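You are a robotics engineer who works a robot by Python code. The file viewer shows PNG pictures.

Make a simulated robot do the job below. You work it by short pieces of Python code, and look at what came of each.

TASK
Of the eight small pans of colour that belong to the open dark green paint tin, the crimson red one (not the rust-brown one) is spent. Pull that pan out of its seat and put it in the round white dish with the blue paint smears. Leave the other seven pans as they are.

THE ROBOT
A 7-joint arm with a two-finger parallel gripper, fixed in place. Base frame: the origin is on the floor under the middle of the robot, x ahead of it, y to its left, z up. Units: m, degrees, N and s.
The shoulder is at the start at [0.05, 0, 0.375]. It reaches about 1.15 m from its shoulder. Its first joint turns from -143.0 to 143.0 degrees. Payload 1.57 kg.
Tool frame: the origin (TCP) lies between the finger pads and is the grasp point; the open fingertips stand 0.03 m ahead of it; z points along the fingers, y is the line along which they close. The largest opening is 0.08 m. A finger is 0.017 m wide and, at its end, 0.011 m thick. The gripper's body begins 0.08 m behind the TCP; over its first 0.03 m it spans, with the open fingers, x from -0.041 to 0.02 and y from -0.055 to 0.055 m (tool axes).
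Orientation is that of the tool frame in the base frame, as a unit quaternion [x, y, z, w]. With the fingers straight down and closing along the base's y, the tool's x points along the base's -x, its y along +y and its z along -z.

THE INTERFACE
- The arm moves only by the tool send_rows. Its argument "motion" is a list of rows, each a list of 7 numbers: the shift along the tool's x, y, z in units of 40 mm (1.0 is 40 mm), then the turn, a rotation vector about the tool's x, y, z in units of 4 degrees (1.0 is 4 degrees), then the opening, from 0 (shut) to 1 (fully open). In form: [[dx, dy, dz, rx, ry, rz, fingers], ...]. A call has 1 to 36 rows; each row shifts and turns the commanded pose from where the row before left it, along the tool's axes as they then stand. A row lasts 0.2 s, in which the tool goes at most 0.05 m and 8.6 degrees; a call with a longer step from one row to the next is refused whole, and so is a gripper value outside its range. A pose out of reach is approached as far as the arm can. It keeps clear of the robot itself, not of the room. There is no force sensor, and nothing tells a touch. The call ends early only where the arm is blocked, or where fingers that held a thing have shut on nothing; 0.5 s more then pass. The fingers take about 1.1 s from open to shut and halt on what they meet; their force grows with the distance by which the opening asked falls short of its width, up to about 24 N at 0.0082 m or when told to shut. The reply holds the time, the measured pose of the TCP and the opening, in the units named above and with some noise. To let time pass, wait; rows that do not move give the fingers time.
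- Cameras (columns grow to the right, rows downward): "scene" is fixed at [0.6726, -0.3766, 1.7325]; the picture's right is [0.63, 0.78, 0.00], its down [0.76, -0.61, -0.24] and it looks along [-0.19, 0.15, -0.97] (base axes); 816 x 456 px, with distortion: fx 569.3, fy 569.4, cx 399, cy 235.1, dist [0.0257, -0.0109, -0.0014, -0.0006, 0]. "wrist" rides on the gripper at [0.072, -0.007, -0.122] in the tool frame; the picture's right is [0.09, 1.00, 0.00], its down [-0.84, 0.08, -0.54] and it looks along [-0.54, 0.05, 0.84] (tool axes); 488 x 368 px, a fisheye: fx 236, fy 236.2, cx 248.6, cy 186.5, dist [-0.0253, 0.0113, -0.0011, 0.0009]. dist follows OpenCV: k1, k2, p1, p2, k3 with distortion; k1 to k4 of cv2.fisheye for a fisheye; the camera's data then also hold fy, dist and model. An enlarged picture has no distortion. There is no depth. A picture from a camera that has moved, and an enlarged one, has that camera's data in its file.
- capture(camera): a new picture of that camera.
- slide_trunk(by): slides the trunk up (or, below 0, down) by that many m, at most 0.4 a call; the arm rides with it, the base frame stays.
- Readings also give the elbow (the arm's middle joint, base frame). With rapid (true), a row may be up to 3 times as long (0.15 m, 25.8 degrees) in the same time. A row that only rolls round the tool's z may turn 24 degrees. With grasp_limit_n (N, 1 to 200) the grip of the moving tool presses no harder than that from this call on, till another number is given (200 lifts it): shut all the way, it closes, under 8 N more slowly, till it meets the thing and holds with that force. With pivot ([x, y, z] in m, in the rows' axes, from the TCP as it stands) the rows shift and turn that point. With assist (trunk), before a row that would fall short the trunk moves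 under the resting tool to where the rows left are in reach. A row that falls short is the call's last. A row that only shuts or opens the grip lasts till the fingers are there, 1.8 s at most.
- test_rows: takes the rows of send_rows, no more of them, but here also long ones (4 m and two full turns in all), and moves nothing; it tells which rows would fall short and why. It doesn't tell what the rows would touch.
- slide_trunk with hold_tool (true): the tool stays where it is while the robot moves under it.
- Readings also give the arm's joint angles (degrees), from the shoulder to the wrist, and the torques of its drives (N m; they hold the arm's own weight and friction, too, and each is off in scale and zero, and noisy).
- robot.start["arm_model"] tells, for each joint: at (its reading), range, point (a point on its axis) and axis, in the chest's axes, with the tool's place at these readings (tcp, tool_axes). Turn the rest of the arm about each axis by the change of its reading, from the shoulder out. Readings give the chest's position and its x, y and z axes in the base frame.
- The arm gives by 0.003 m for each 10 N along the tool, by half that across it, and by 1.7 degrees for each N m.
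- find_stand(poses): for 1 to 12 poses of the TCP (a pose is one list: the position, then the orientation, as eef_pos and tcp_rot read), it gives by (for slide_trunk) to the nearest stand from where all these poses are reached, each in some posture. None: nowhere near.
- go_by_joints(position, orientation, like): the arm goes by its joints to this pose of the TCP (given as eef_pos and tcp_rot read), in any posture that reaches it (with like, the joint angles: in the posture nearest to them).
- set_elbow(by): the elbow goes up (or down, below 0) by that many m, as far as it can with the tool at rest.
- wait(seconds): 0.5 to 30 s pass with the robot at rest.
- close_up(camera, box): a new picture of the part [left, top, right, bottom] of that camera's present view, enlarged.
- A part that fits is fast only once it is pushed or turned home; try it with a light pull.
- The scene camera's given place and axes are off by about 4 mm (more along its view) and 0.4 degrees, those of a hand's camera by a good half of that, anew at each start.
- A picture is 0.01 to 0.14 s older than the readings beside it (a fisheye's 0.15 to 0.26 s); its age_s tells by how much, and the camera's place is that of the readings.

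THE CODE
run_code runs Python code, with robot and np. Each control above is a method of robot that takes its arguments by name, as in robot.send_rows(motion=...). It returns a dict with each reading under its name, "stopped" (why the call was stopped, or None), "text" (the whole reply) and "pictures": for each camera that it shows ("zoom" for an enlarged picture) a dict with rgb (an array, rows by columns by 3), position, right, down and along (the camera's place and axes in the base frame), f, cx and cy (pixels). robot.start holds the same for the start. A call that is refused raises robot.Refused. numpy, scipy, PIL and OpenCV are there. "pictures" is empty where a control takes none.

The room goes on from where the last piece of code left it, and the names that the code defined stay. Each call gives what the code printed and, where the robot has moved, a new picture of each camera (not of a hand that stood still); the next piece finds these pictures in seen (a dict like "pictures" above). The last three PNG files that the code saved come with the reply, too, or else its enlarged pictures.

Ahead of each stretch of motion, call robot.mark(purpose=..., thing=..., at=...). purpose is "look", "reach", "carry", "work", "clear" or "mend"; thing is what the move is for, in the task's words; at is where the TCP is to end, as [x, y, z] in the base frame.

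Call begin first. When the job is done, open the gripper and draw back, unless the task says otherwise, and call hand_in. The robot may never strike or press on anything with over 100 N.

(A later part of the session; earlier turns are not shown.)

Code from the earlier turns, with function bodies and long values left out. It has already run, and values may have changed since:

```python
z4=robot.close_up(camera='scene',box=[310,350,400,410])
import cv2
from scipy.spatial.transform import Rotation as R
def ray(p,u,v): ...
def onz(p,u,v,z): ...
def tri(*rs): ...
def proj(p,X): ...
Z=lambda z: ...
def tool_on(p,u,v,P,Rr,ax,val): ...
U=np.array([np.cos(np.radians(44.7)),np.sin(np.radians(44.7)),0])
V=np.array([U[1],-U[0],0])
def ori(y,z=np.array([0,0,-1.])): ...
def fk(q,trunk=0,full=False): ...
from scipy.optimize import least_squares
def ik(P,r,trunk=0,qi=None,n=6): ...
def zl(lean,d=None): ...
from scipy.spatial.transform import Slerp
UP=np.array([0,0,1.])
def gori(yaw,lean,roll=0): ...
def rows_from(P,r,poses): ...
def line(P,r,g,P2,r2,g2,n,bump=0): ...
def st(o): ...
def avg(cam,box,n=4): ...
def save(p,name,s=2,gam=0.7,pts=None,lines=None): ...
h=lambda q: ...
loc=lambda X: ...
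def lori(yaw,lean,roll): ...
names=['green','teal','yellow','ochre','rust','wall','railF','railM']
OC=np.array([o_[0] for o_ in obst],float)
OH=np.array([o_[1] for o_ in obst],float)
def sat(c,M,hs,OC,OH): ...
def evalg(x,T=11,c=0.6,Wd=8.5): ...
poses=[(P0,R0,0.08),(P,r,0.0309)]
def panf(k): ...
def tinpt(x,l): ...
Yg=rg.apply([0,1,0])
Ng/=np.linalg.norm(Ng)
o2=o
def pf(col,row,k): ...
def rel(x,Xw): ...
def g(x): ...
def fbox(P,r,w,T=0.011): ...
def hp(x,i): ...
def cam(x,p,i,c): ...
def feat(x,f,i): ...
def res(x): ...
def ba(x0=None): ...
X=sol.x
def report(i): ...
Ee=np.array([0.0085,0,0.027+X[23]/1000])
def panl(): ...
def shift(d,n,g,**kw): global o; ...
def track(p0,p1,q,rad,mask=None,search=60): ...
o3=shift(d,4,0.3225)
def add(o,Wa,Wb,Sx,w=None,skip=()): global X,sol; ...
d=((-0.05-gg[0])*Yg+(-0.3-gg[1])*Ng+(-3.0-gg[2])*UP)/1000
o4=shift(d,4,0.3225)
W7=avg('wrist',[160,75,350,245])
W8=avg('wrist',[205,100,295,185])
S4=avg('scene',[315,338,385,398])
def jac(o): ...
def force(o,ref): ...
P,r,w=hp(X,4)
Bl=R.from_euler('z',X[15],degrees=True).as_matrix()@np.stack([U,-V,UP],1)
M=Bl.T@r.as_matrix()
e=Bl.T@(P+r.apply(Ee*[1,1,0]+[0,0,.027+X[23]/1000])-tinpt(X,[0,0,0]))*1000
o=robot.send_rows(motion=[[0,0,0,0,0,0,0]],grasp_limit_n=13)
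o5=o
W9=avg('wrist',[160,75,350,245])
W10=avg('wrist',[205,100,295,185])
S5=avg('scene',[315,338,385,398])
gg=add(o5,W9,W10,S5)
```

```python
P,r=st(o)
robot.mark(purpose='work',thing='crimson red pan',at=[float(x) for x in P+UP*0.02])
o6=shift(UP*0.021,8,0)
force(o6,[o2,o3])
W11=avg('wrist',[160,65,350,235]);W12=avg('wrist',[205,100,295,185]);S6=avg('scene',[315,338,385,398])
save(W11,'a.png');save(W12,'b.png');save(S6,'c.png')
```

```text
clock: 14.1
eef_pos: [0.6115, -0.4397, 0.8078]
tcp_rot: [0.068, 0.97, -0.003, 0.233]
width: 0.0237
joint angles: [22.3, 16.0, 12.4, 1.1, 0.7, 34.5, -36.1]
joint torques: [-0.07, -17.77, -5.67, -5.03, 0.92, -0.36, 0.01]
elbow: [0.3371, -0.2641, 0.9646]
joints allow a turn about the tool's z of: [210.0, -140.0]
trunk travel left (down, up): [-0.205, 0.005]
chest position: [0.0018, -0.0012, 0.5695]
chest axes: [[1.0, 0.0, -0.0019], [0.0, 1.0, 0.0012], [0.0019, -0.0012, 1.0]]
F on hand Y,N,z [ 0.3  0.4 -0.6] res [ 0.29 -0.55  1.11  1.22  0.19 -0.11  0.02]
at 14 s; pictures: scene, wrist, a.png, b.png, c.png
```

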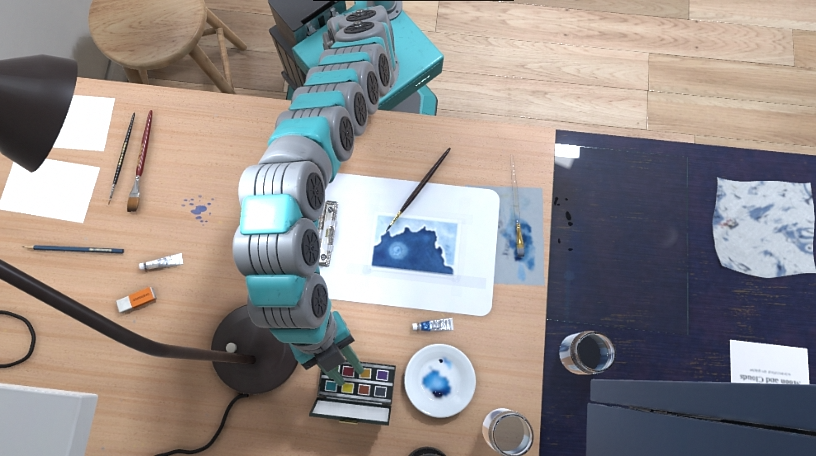

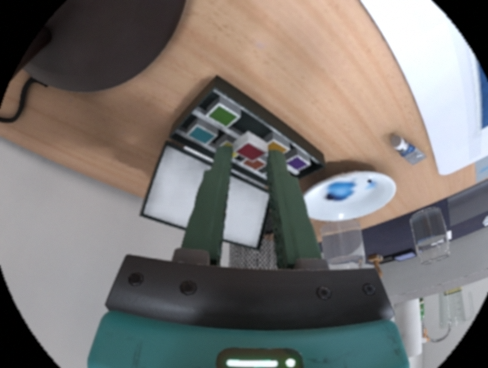

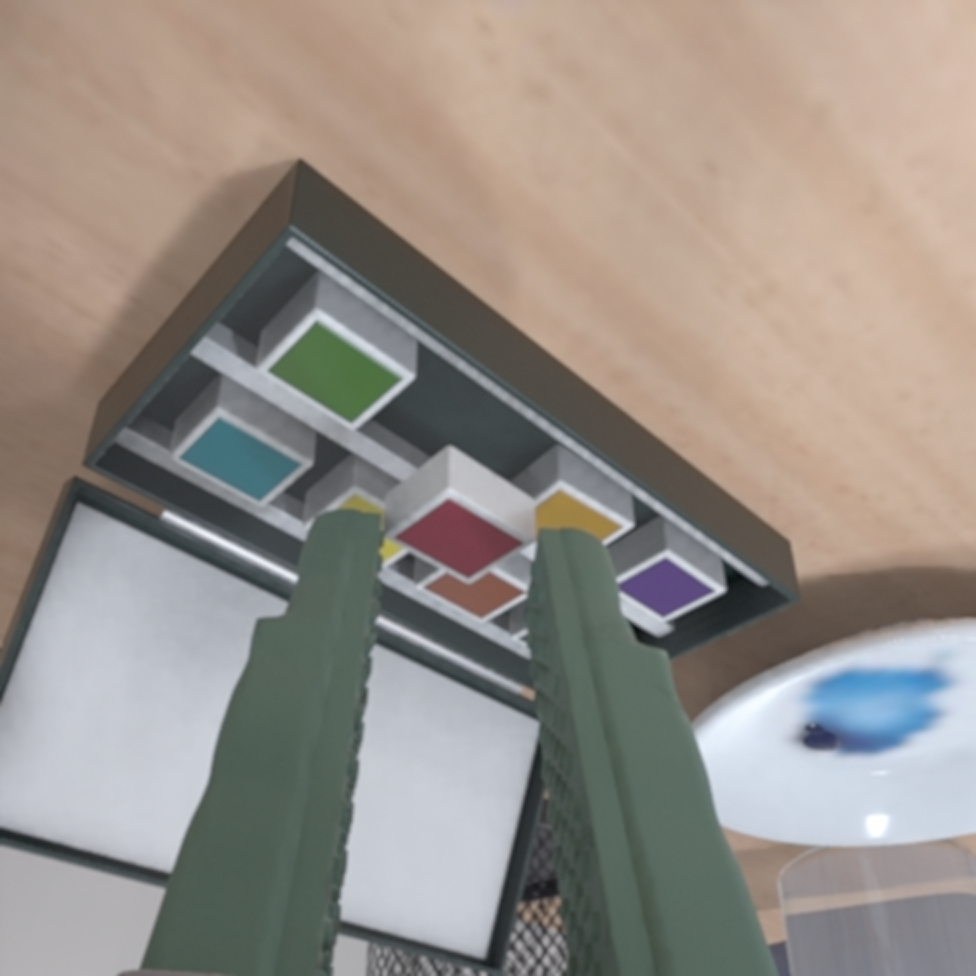

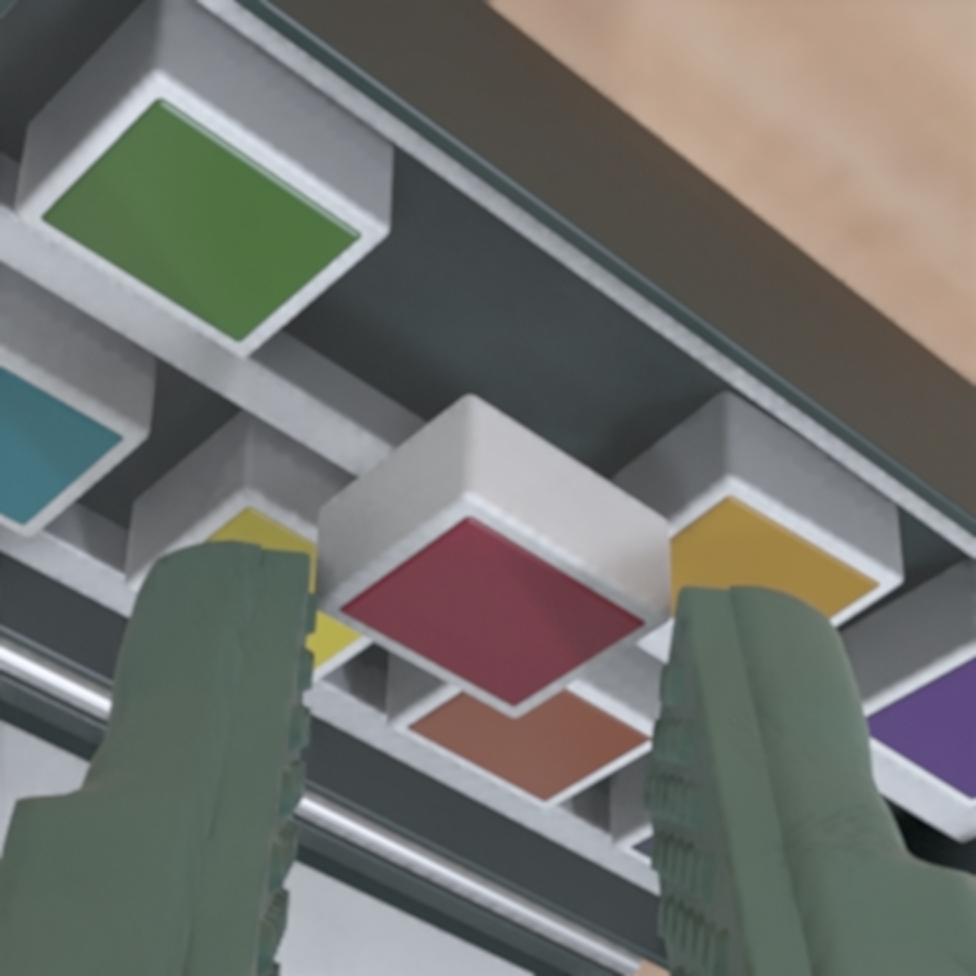

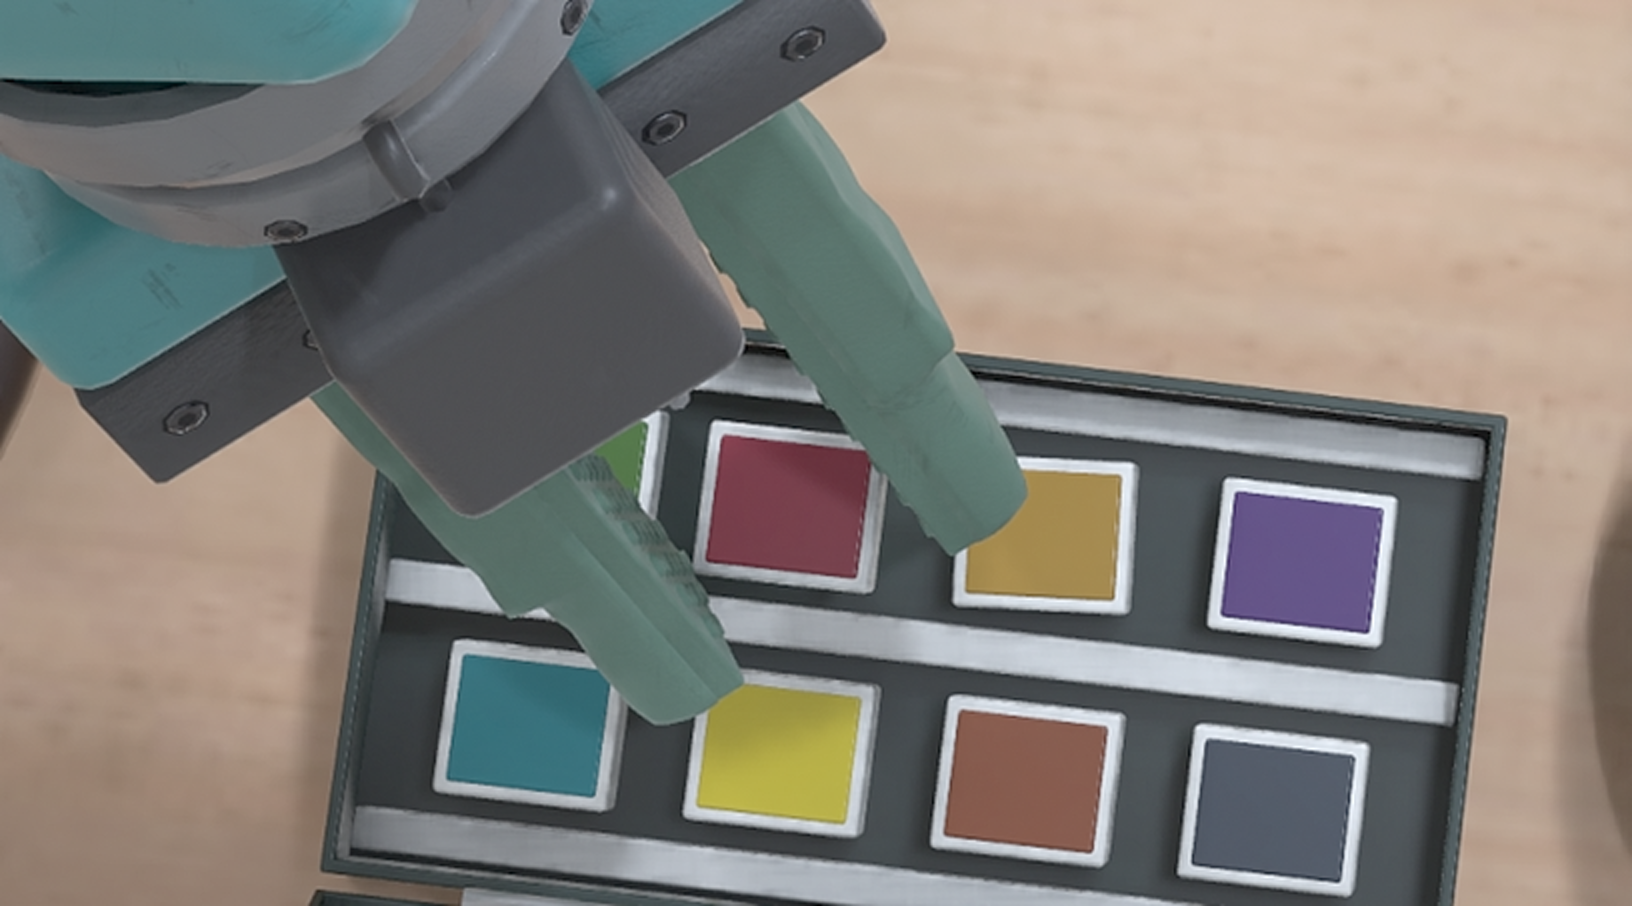

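```python
P,r=st(o6);poses.append((P,r,0.0237));X6=np.r_[X,np.zeros(7)];i6=len(poses)-1
WD=avg('wrist',[295,150,405,245]);SD=avg('scene',[395,337,485,424])
cwd=cam(X6,WD,i6,'w');csd=cam(X6,SD,i6,'s')
save(WD,'a.png',gam=1.3);save(SD,'c.png',gam=1.3)
print(tinpt(X,[0,0,0]),tinpt(X,[0,0,X[19]]))
```

```text
[ 0.6178 -0.4388  0.7622] [ 0.6178 -0.4388  0.7499]
at 14 s; pictures: a.png, c.png
```

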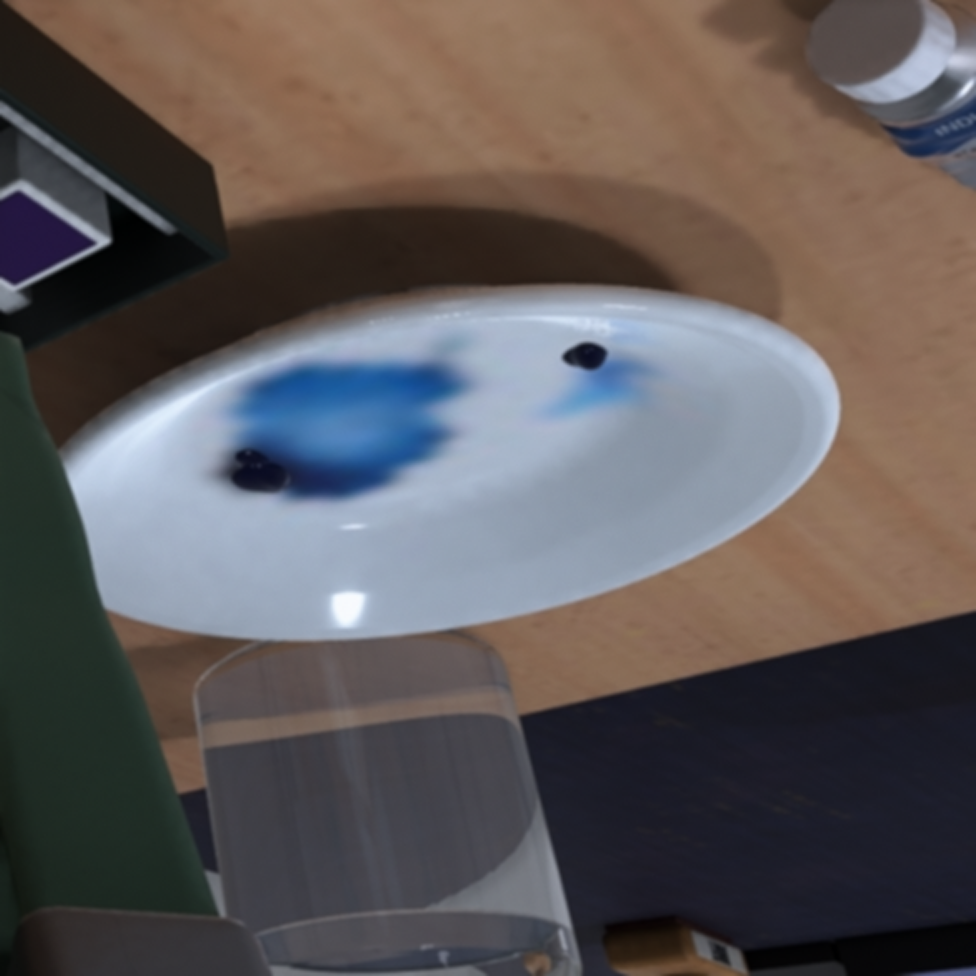

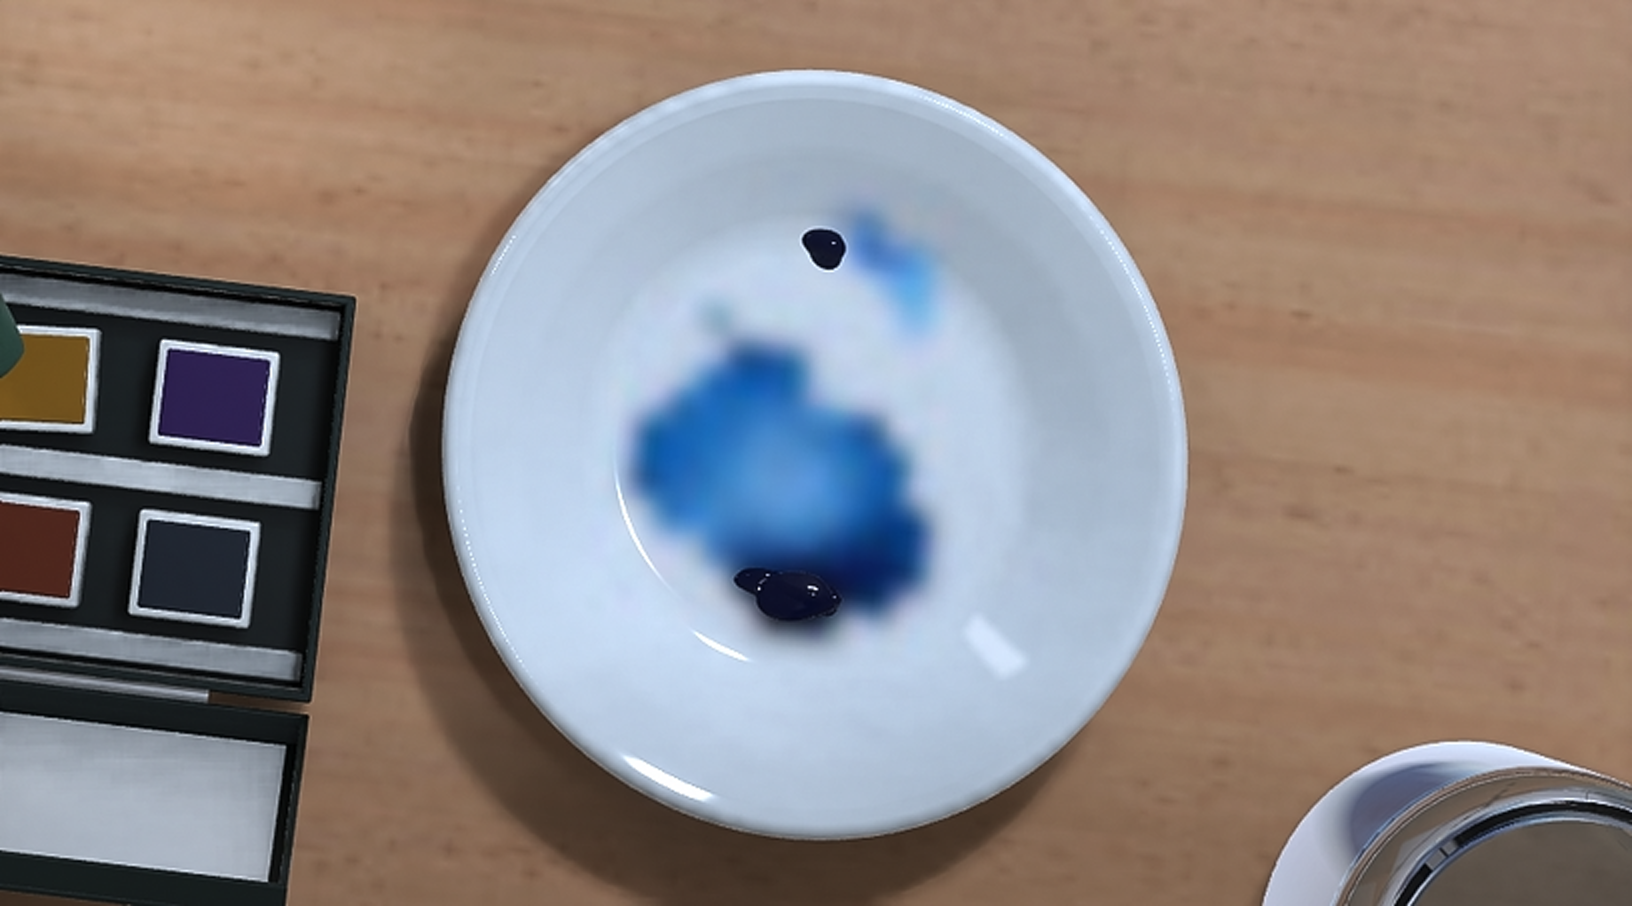

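```python
for a,b in (((586,355),(825,247)),((259,474),(797,596)),((452,345),(714,315)),((455,383),(770,358)),((560,408),(913,315))):
    print(tri(ray(cwd,*h(a)),ray(csd,*h(b))))
wp=[(540,285),(700,297),(800,340),(840,405),(790,498),(650,575),(500,617),(300,640),(130,618),(80,432),(200,358),(350,303)]
sp=[(815,69),(1187,455),(815,839),(442,455),(1080,184),(550,184)]
def f(x): return [np.linalg.norm(onz(c_,*h(q),x[2])[:2]-x[:2])-x[3] for c_,L in((cwd,wp),(csd,sp)) for q in L]
s=least_squares(f,[.72,-.33,.77,.058]);print(s.x,np.round(s.fun,4));DC=s.x
# pan in hand
cw=cam(X6,W12,i6,'w')
topz=(P+r.apply([0.008,0,.027+X[23]/1000]))[2]+0.0028
FL=onz(cw,*h((467,492)),topz);print('pan height',topz-tri(ray(cw,*h((470,392))),(FL,UP))[0][2])
pt=onz(cw,*h((492,614)),topz);PB=r.inv().apply(pt-UP*0.0105-P);print(pt,PB)
for yaw in (37.5,28,20):
  for lean in (27,29,31,33):
    rd=gori(yaw,lean,1.3)
    T=np.array([DC[0]-0.011,DC[1]+0.004,0])
    ps=[(T+UP*zz-rd.apply(PB),rd,0) for zz in (0.785,0.77,0.756)]
    print(yaw,lean,robot.test_rows(motion=rows_from(P,r,ps))['text'][:130])
```

```text
(array([ 0.6984, -0.3104,  0.7561]), [0.0004, 0.0004])
(array([ 0.737 , -0.3482,  0.7556]), [0.0006, 0.0006])
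(array([ 0.6955, -0.3309,  0.7559]), [0.0004, 0.0004])
(array([ 0.7059, -0.3276,  0.7564]), [0.0003, 0.0003])
(array([ 0.7155, -0.3065,  0.7554]), [0.0008, 0.0008])
[ 0.7209 -0.3324  0.7685  0.0591] [ 0.0005  0.0001 -0.0009 -0.0009  0.0004  0.0008  0.0002  0.0009  0.0003
 -0.0001  0.0007  0.0025 -0.0001 -0.0007 -0.0016 -0.0012  0.0003 -0.0012]
pan height 0.008655905857056556
[ 0.6193 -0.4401  0.7802] [ 0.0103 -0.0004  0.0376]
37.5 27 every row is in reach
37.5 29 every row is in reach
37.5 31 every row is in reach
37.5 33 every row is in reach
28 27 every row is in reach
28 29 every row is in reach
28 31 every row is in reach
28 33 every row is in reach
20 27 every row is in reach
20 29 every row is in reach
20 31 every row is in reach
20 33 every row is in reach
at 14 s; pictures: scene, wrist
```

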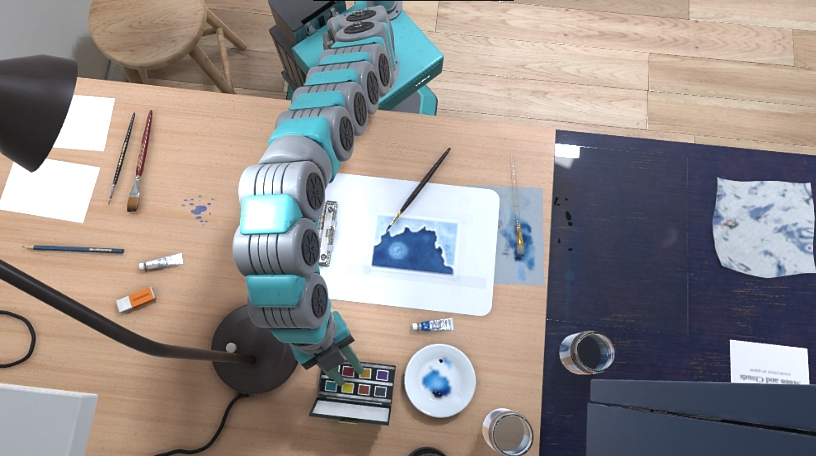

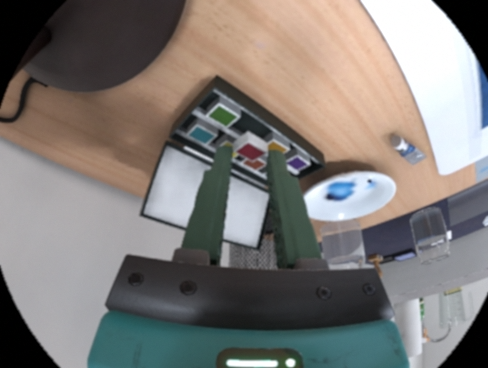

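```python
P,r=st(o6)
PB=r.inv().apply(pt-UP*0.0093-P)
A=P+r.apply(PB);T=np.array([DC[0]-0.006,DC[1]+0.003,0.7565])
rd=R.from_euler('z',-10,degrees=True)*r
sl=Slerp([0,1],R.concatenate([r,rd]))
cp=[A,A+(T-A)*[.1,.1,0]+UP*0.024,T+UP*0.05,T]
n=18;ps=[]
for i in range(1,n+1):
    t=i/n;t=t*t*(3-2*t)
    b=(1-t)**3*cp[0]+3*t*(1-t)**2*cp[1]+3*t*t*(1-t)*cp[2]+t**3*cp[3]
    rr=sl(t*t*(3-2*t));ps.append((b-rr.apply(PB),rr,0));print(b,round(np.linalg.norm(b[:2]-DC[:2]),3))
rows=rows_from(P,r,ps)
tx=robot.test_rows(motion=rows)['text'];print(tx)
if tx.startswith('every'):
    robot.mark(purpose='carry',thing='crimson red pan',at=[float(x) for x in ps[-1][0]])
    o=robot.send_rows(motion=rows);o7=o;print(o['text']);P,r=st(o);print(P+r.apply(PB));force(o7,[o2,o3,o6])
    W13=avg('wrist',[160,65,350,235]);W14=avg('wrist',[205,100,295,185]);S7=avg('scene',[310,335,485,430])
    save(W13,'a.png',gam=1.2);save(W14,'b.png',gam=1.2);save(S7,'c.png',gam=1)
```

```text
[ 0.6196 -0.4398  0.7715] 0.148
[ 0.6206 -0.4387  0.7733] 0.146
[ 0.6227 -0.4363  0.776 ] 0.143
[ 0.6263 -0.4321  0.7793] 0.137
[ 0.6318 -0.4257  0.7828] 0.129
[ 0.6394 -0.417   0.7862] 0.117
[ 0.6487 -0.4061  0.789 ] 0.103
[ 0.6594 -0.3937  0.7909] 0.087
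[ 0.6707 -0.3806  0.7914] 0.07
[ 0.6818 -0.3678  0.7905] 0.053
[ 0.692  -0.356   0.7879] 0.037
[ 0.7004 -0.3462  0.7838] 0.025
[ 0.7069 -0.3388  0.7785] 0.015
[ 0.7112 -0.3338  0.7726] 0.01
[ 0.7136 -0.331   0.7666] 0.007
[ 0.7146 -0.3298  0.7614] 0.007
[ 0.7149 -0.3294  0.7578] 0.007
[ 0.7149 -0.3294  0.7565] 0.007
every row is in reach
clock: 18.0
eef_pos: [0.7064, -0.3268, 0.7941]
tcp_rot: [0.151, 0.96, -0.024, 0.236]
width: 0.0237
joint angles: [20.5, 14.6, 4.9, 5.5, -0.6, 29.0, -11.1]
joint torques: [-0.25, -18.57, -2.16, -5.88, 0.24, -0.47, 0.04]
elbow: [0.3822, -0.1809, 0.9807]
joints allow a turn about the tool's z of: [190.0, -160.0]
trunk travel left (down, up): [-0.205, 0.005]
chest position: [0.002, -0.0008, 0.5695]
chest axes: [[1.0, 0.0, -0.0022], [0.0, 1.0, 0.0005], [0.0022, -0.0005, 1.0]]
[ 0.7143 -0.3287  0.7572]
F on hand Y,N,z [ 1.6  0.9 -0.8] res [-1.05 -0.43  3.32  0.56 -0.   -0.09  0.06]
at 18 s; pictures: scene, wrist, a.png, b.png, c.png
```

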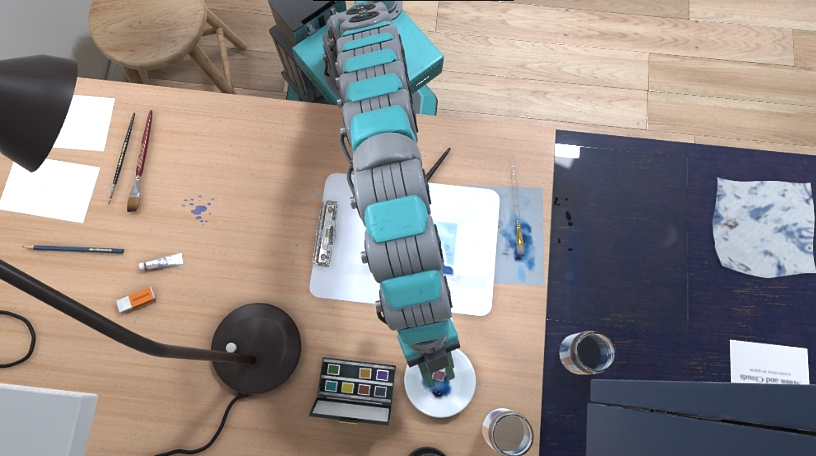

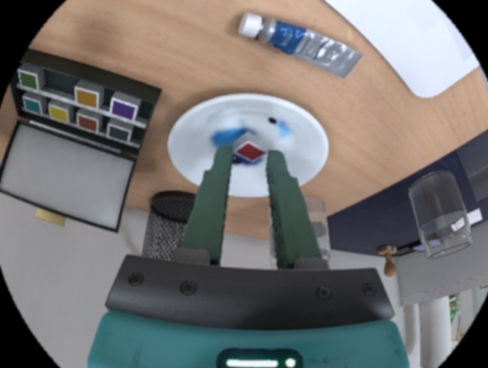

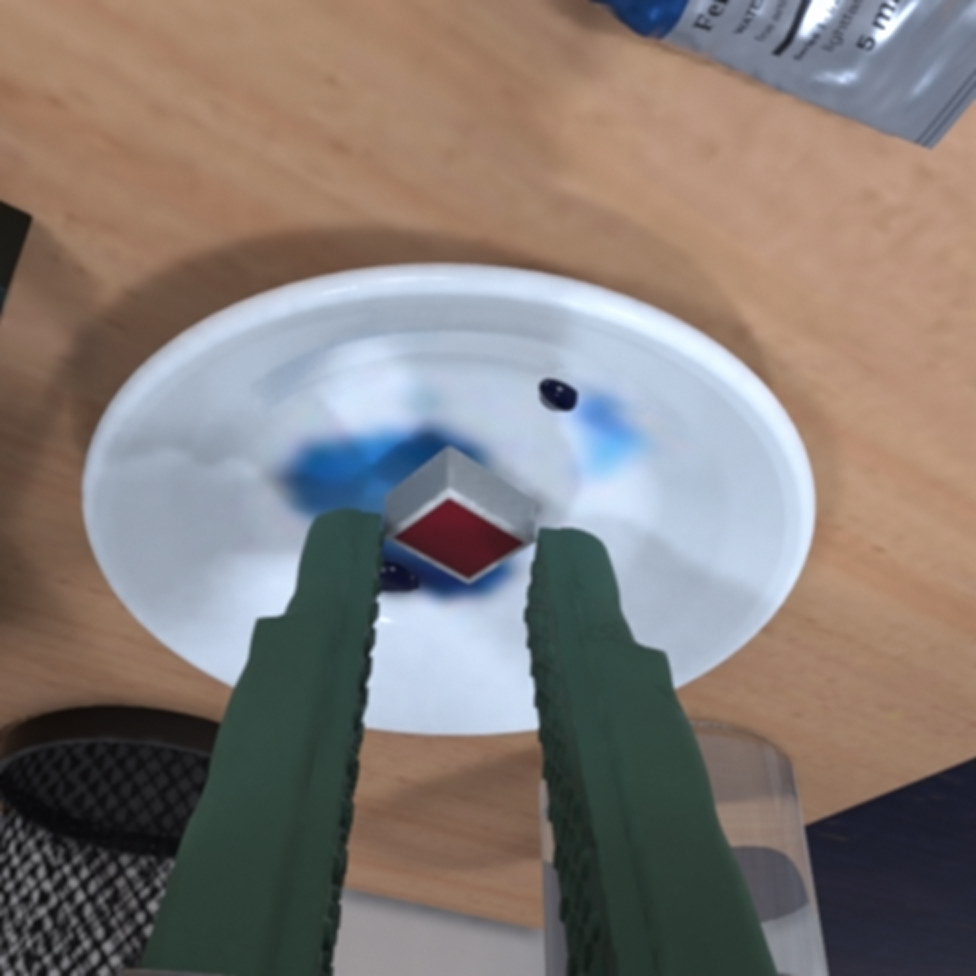

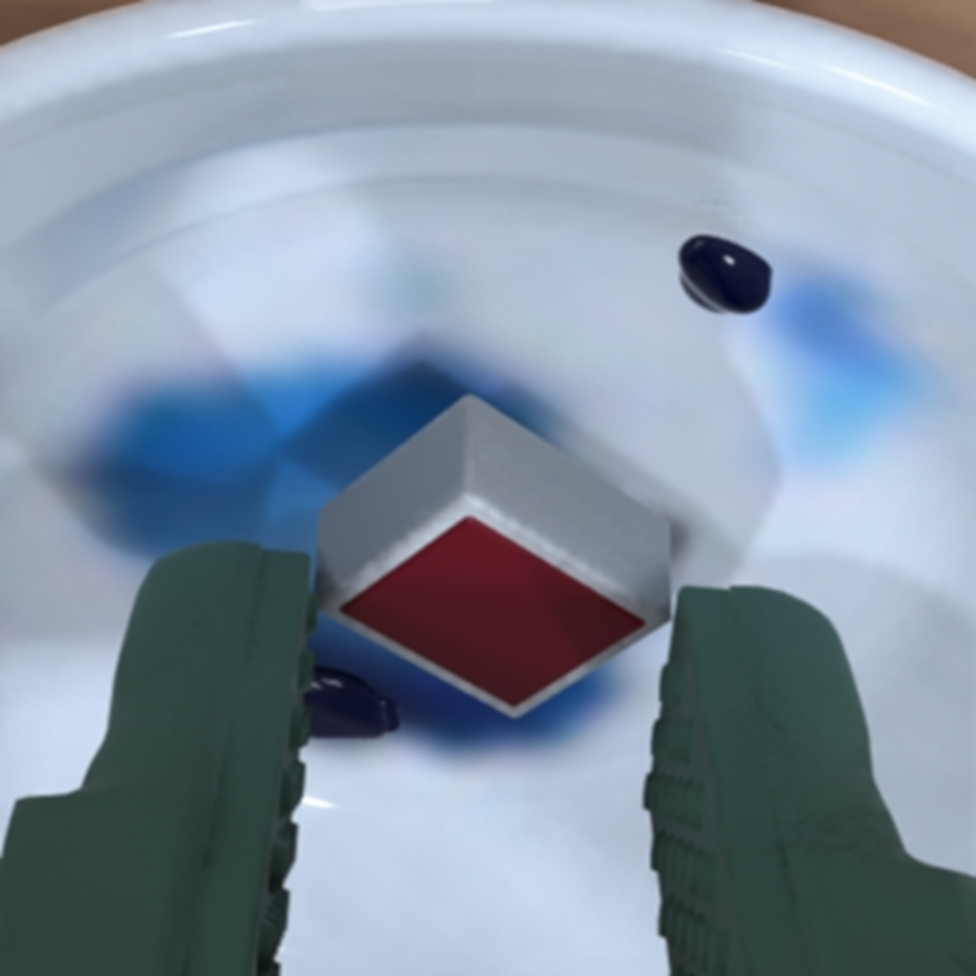

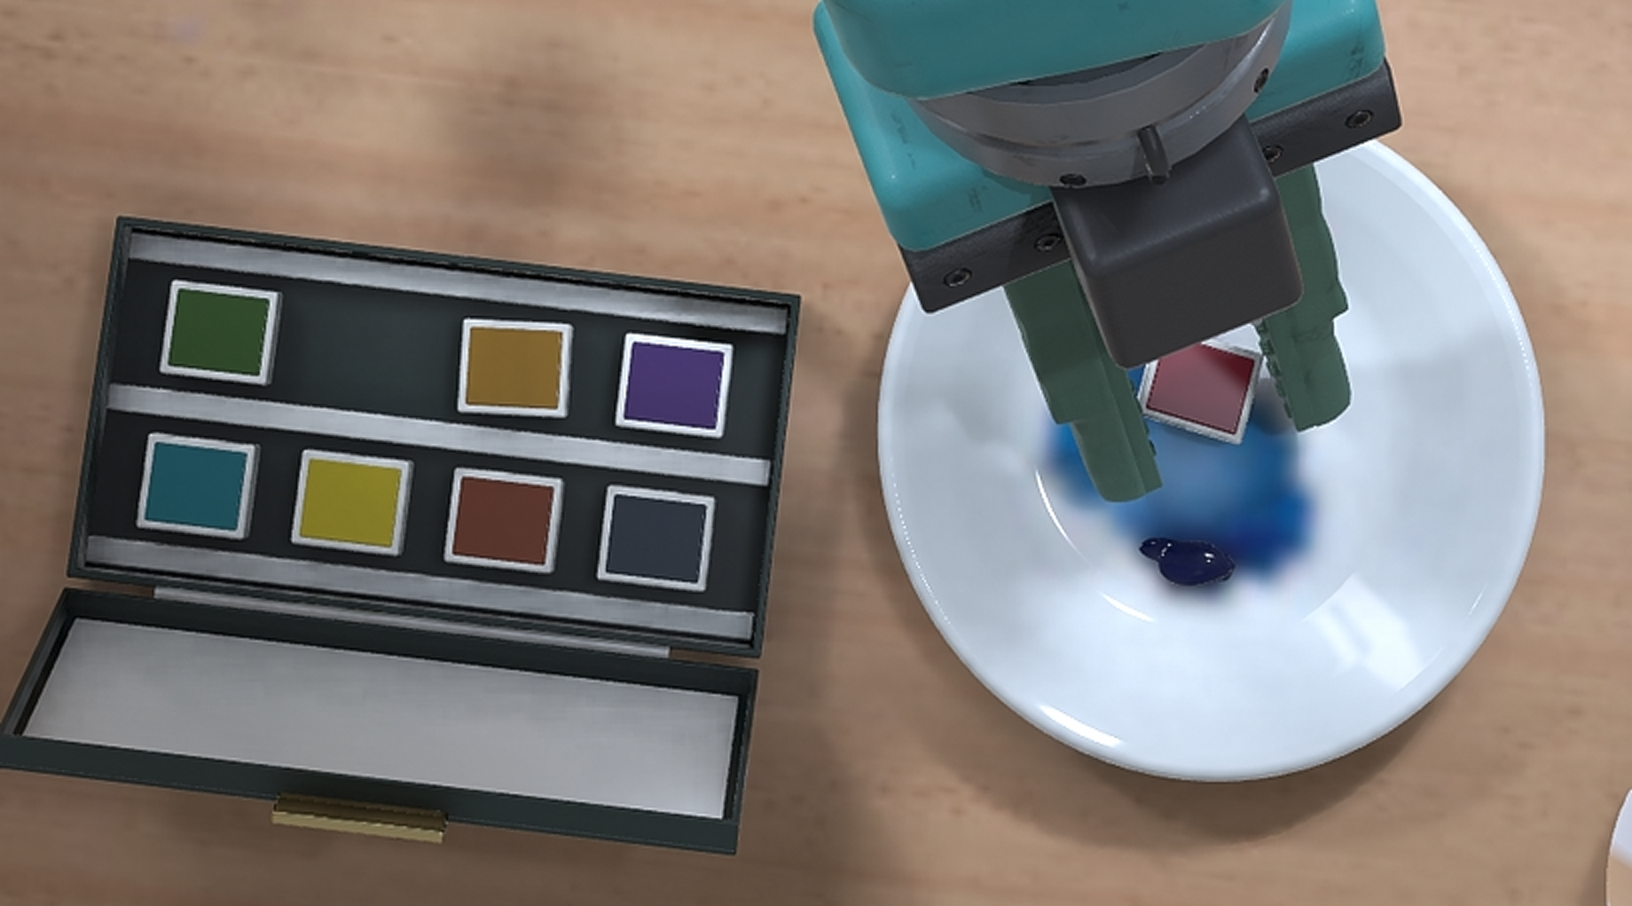

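```python
o8=shift(-UP*0.0025,2,0);force(o8,[o7]);P,r=st(o8);print(P+r.apply(PB))
W15=avg('wrist',[205,100,295,185]);W16=avg('wrist',[45,55,150,155]);S8=avg('scene',[310,350,400,410])
def cen(p,q):
    im=np.float32(p['rgb']);im=im/(im.sum(2,keepdims=True)+30);c=im[q[1]-5:q[1]+5,q[0]-5:q[0]+5].mean((0,1))
    g=np.float32(p['rgb']).min(2);m=(g<g[q[1],q[0]]+55).astype(np.uint8)
    n,l=cv2.connectedComponents(m,connectivity=4);mm=(l==l[q[1],q[0]]);ys,xs=np.nonzero(mm)
    return np.array([xs.mean(),ys.mean()]),cv2.minAreaRect(np.float32(np.c_[xs,ys]))[2],mm.sum()
for nm,q in zip('green ochre purple teal yellow rust grey'.split(),[(245,147),(488,176),(614,191),(229,270),(353,285),(477,299),(600,314)]):
    a=cen(Z(z4),q);b=cen(S8,q);print(nm,((b[0]-a[0])*0.22).round(2),round(b[1]-a[1],1),a[2],b[2])
save(W15,'a.png',gam=1.2);save(W16,'b.png');save(S8,'c.png')
```

```text
clock: 18.6
eef_pos: [0.7062, -0.3259, 0.7918]
tcp_rot: [0.151, 0.96, -0.024, 0.236]
width: 0.0237
joint angles: [20.5, 14.5, 4.9, 5.7, -0.6, 28.9, -11.2]
joint torques: [-0.08, -18.65, -2.16, -6.27, 0.18, -0.52, 0.04]
elbow: [0.3812, -0.1824, 0.9767]
joints allow a turn about the tool's z of: [190.0, -160.0]
trunk travel left (down, up): [-0.205, 0.005]
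chest position: [0.002, -0.0008, 0.5695]
chest axes: [[1.0, 0.0, -0.0022], [0.0, 1.0, 0.0005], [0.0022, -0.0005, 1.0]]
F on hand Y,N,z [ 0.2  0.  -0.1] res [ 0.04  0.09 -0.11 -0.19  0.    0.02  0.  ]
[ 0.7141 -0.3278  0.7549]
green [ 0.   -0.02] 0.0 4677 4707
ochre [-1.41 -0.  ] -3.7 4686 4708
purple [ 0.   -0.05] -0.0 4714 4727
teal [-0.34  0.25] 0.1 4761 4819
yellow [ 0.02 -0.03] -0.4 4748 4803
rust [ 0.01 -0.06] 0.0 4781 4830
grey [ 0.02 -0.06] -0.1 4836 4861
at 19 s; pictures: scene, wrist, a.png, b.png, c.png
```

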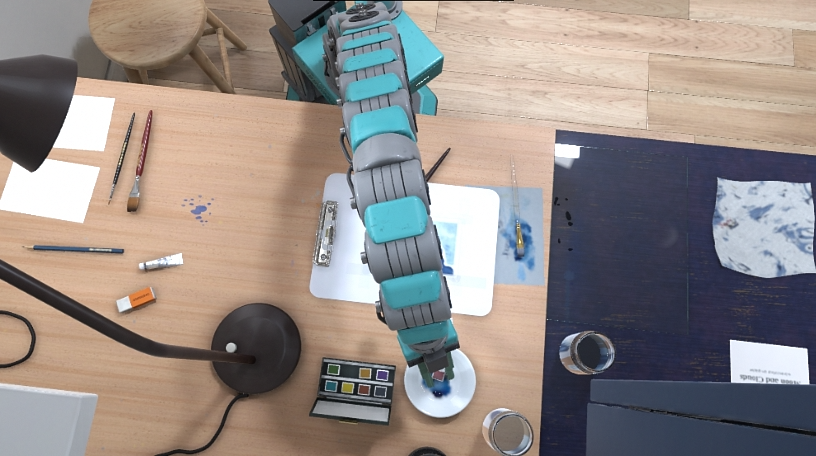

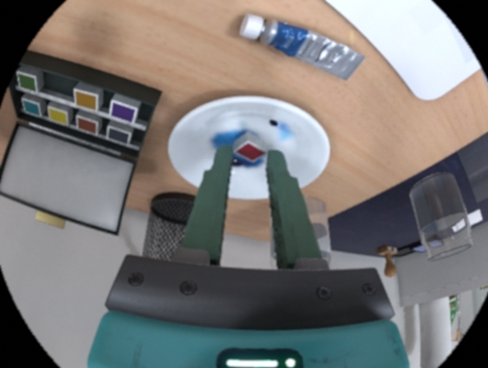

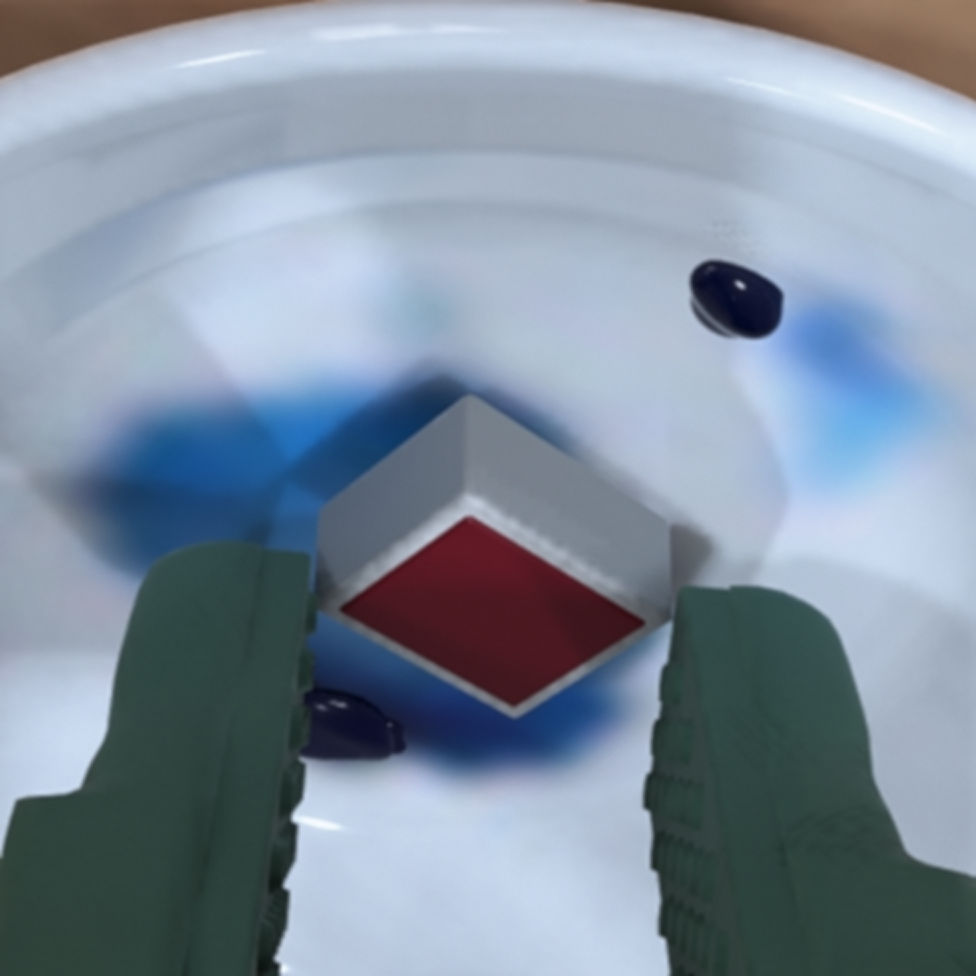

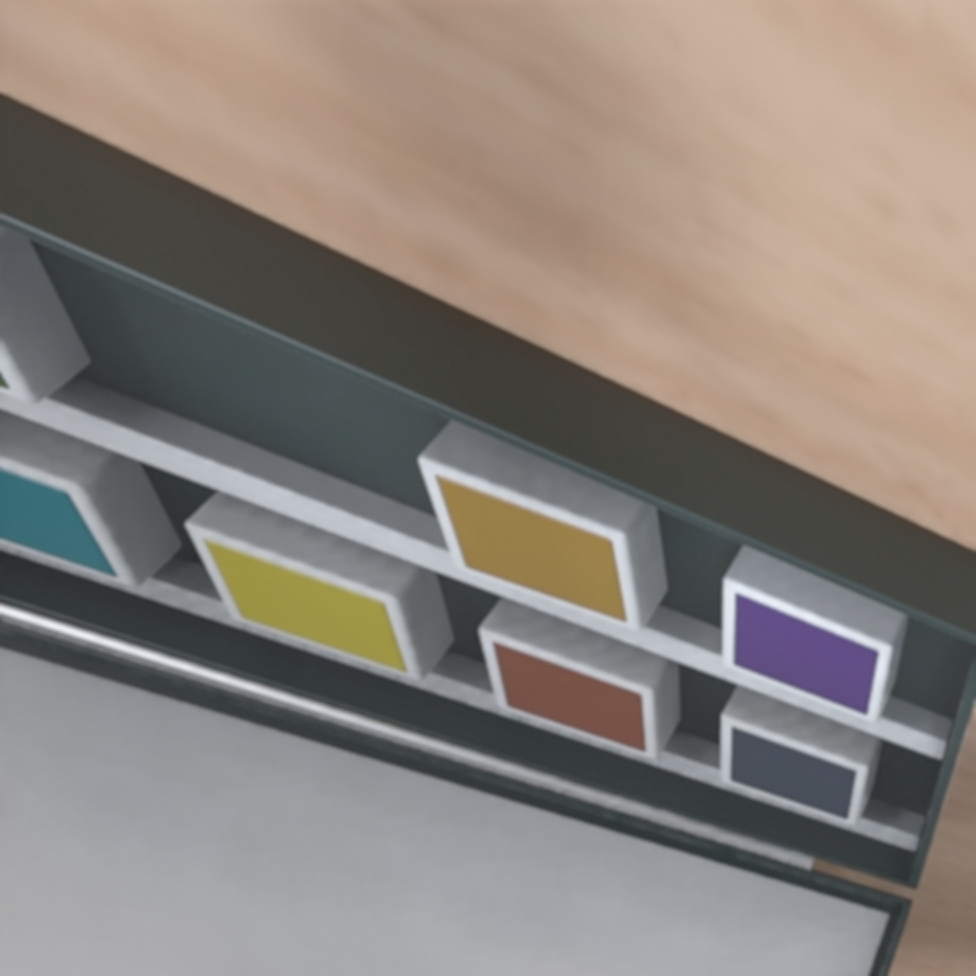

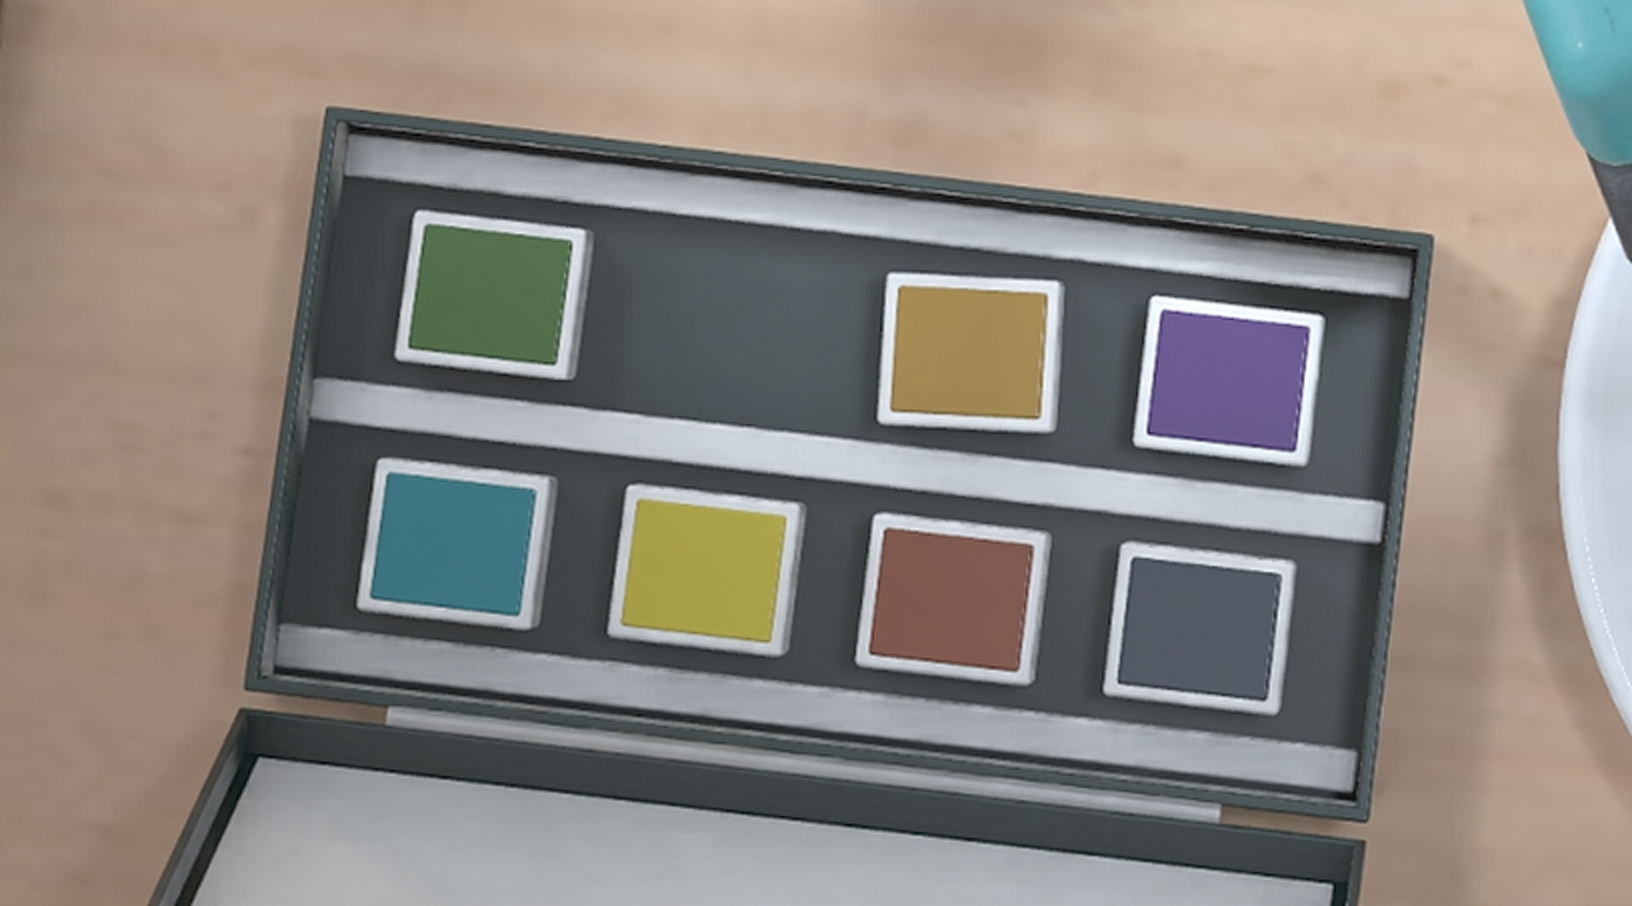

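```python
o9=shift(-UP*0.0026,2,0);force(o9,[o7,o8])
P,r=st(o9)
Pe=P+UP*0.085-r.apply([0,0,0.04])+np.array([-0.09,0.05,0])
robot.mark(purpose='clear',thing='crimson red pan',at=[float(x) for x in Pe])
re_=R.from_rotvec(r.apply([0,1,0])*np.radians(-6))*r
print(r.apply([0,0,1]),re_.apply([0,0,1]))
sl=Slerp([0,1],R.concatenate([r,re_]));mid=P-r.apply([0,0,0.07]);ps=[(P,r,0.5)];n=10
for i in range(1,n+1):
    t=i/n;t=t*t*(3-2*t);ps.append(((1-t)**2*P+2*t*(1-t)*mid+t*t*Pe,sl(t),0.5 if i<4 else 1.0))
rows=rows_from(P,r,ps);rows[0]=[0,0,0,0,0,0,0.5]
tx=robot.test_rows(motion=rows)['text'];print(tx)
if tx.startswith('every'):
    o=robot.send_rows(motion=rows);print(o['text'])
    S9=avg('scene',[305,335,485,430]);save(S9,'c.png',gam=1)
    c=proj(robot.capture(camera='wrist')['pictures']['wrist'],[0.68,-0.37,0.76])[0]
    W17=avg('wrist',[c[0]-95,max(0,c[1]-70),c[0]+95,c[1]+70]);save(W17,'b.png',gam=1)
```

```text
clock: 19.2
eef_pos: [0.7048, -0.3265, 0.7903]
tcp_rot: [0.151, 0.959, -0.024, 0.237]
width: 0.0237
joint angles: [20.5, 14.5, 4.9, 5.9, -0.6, 28.6, -11.3]
joint torques: [-0.25, -14.9, -1.87, -3.84, 0.15, 1.2, 0.03]
elbow: [0.3825, -0.1859, 0.9785]
joints allow a turn about the tool's z of: [190.0, -160.0]
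trunk travel left (down, up): [-0.205, 0.005]
chest position: [0.0019, -0.0008, 0.5696]
chest axes: [[1.0, 0.0, -0.0021], [0.0, 1.0, 0.0005], [0.0021, -0.0005, 1.0]]
F on hand Y,N,z [-0.5  1.6  1.4] res [-0.07  0.58  0.13 -1.27  0.01  0.15 -0.01]
[ 0.4477 -0.1177 -0.8864] [ 0.5332 -0.1462 -0.8333]
every row is in reach
clock: 22.5
eef_pos: [0.5992, -0.2708, 0.9106]
tcp_rot: [0.151, 0.947, -0.033, 0.283]
width: 0.0797
joint angles: [21.1, 6.5, 4.4, 11.1, -2.3, 27.7, -8.8]
joint torques: [0.53, -13.21, -2.66, -7.06, 0.19, -0.32, 0.01]
elbow: [0.2544, -0.1288, 1.0691]
joints allow a turn about the tool's z of: [180.0, -160.0]
trunk travel left (down, up): [-0.205, 0.005]
chest position: [0.0009, -0.0005, 0.5697]
chest axes: [[1.0, 0.0, -0.0013], [0.0, 1.0, 0.0002], [0.0013, -0.0002, 1.0]]
at 23 s; pictures: scene, wrist, c.png, b.png
```

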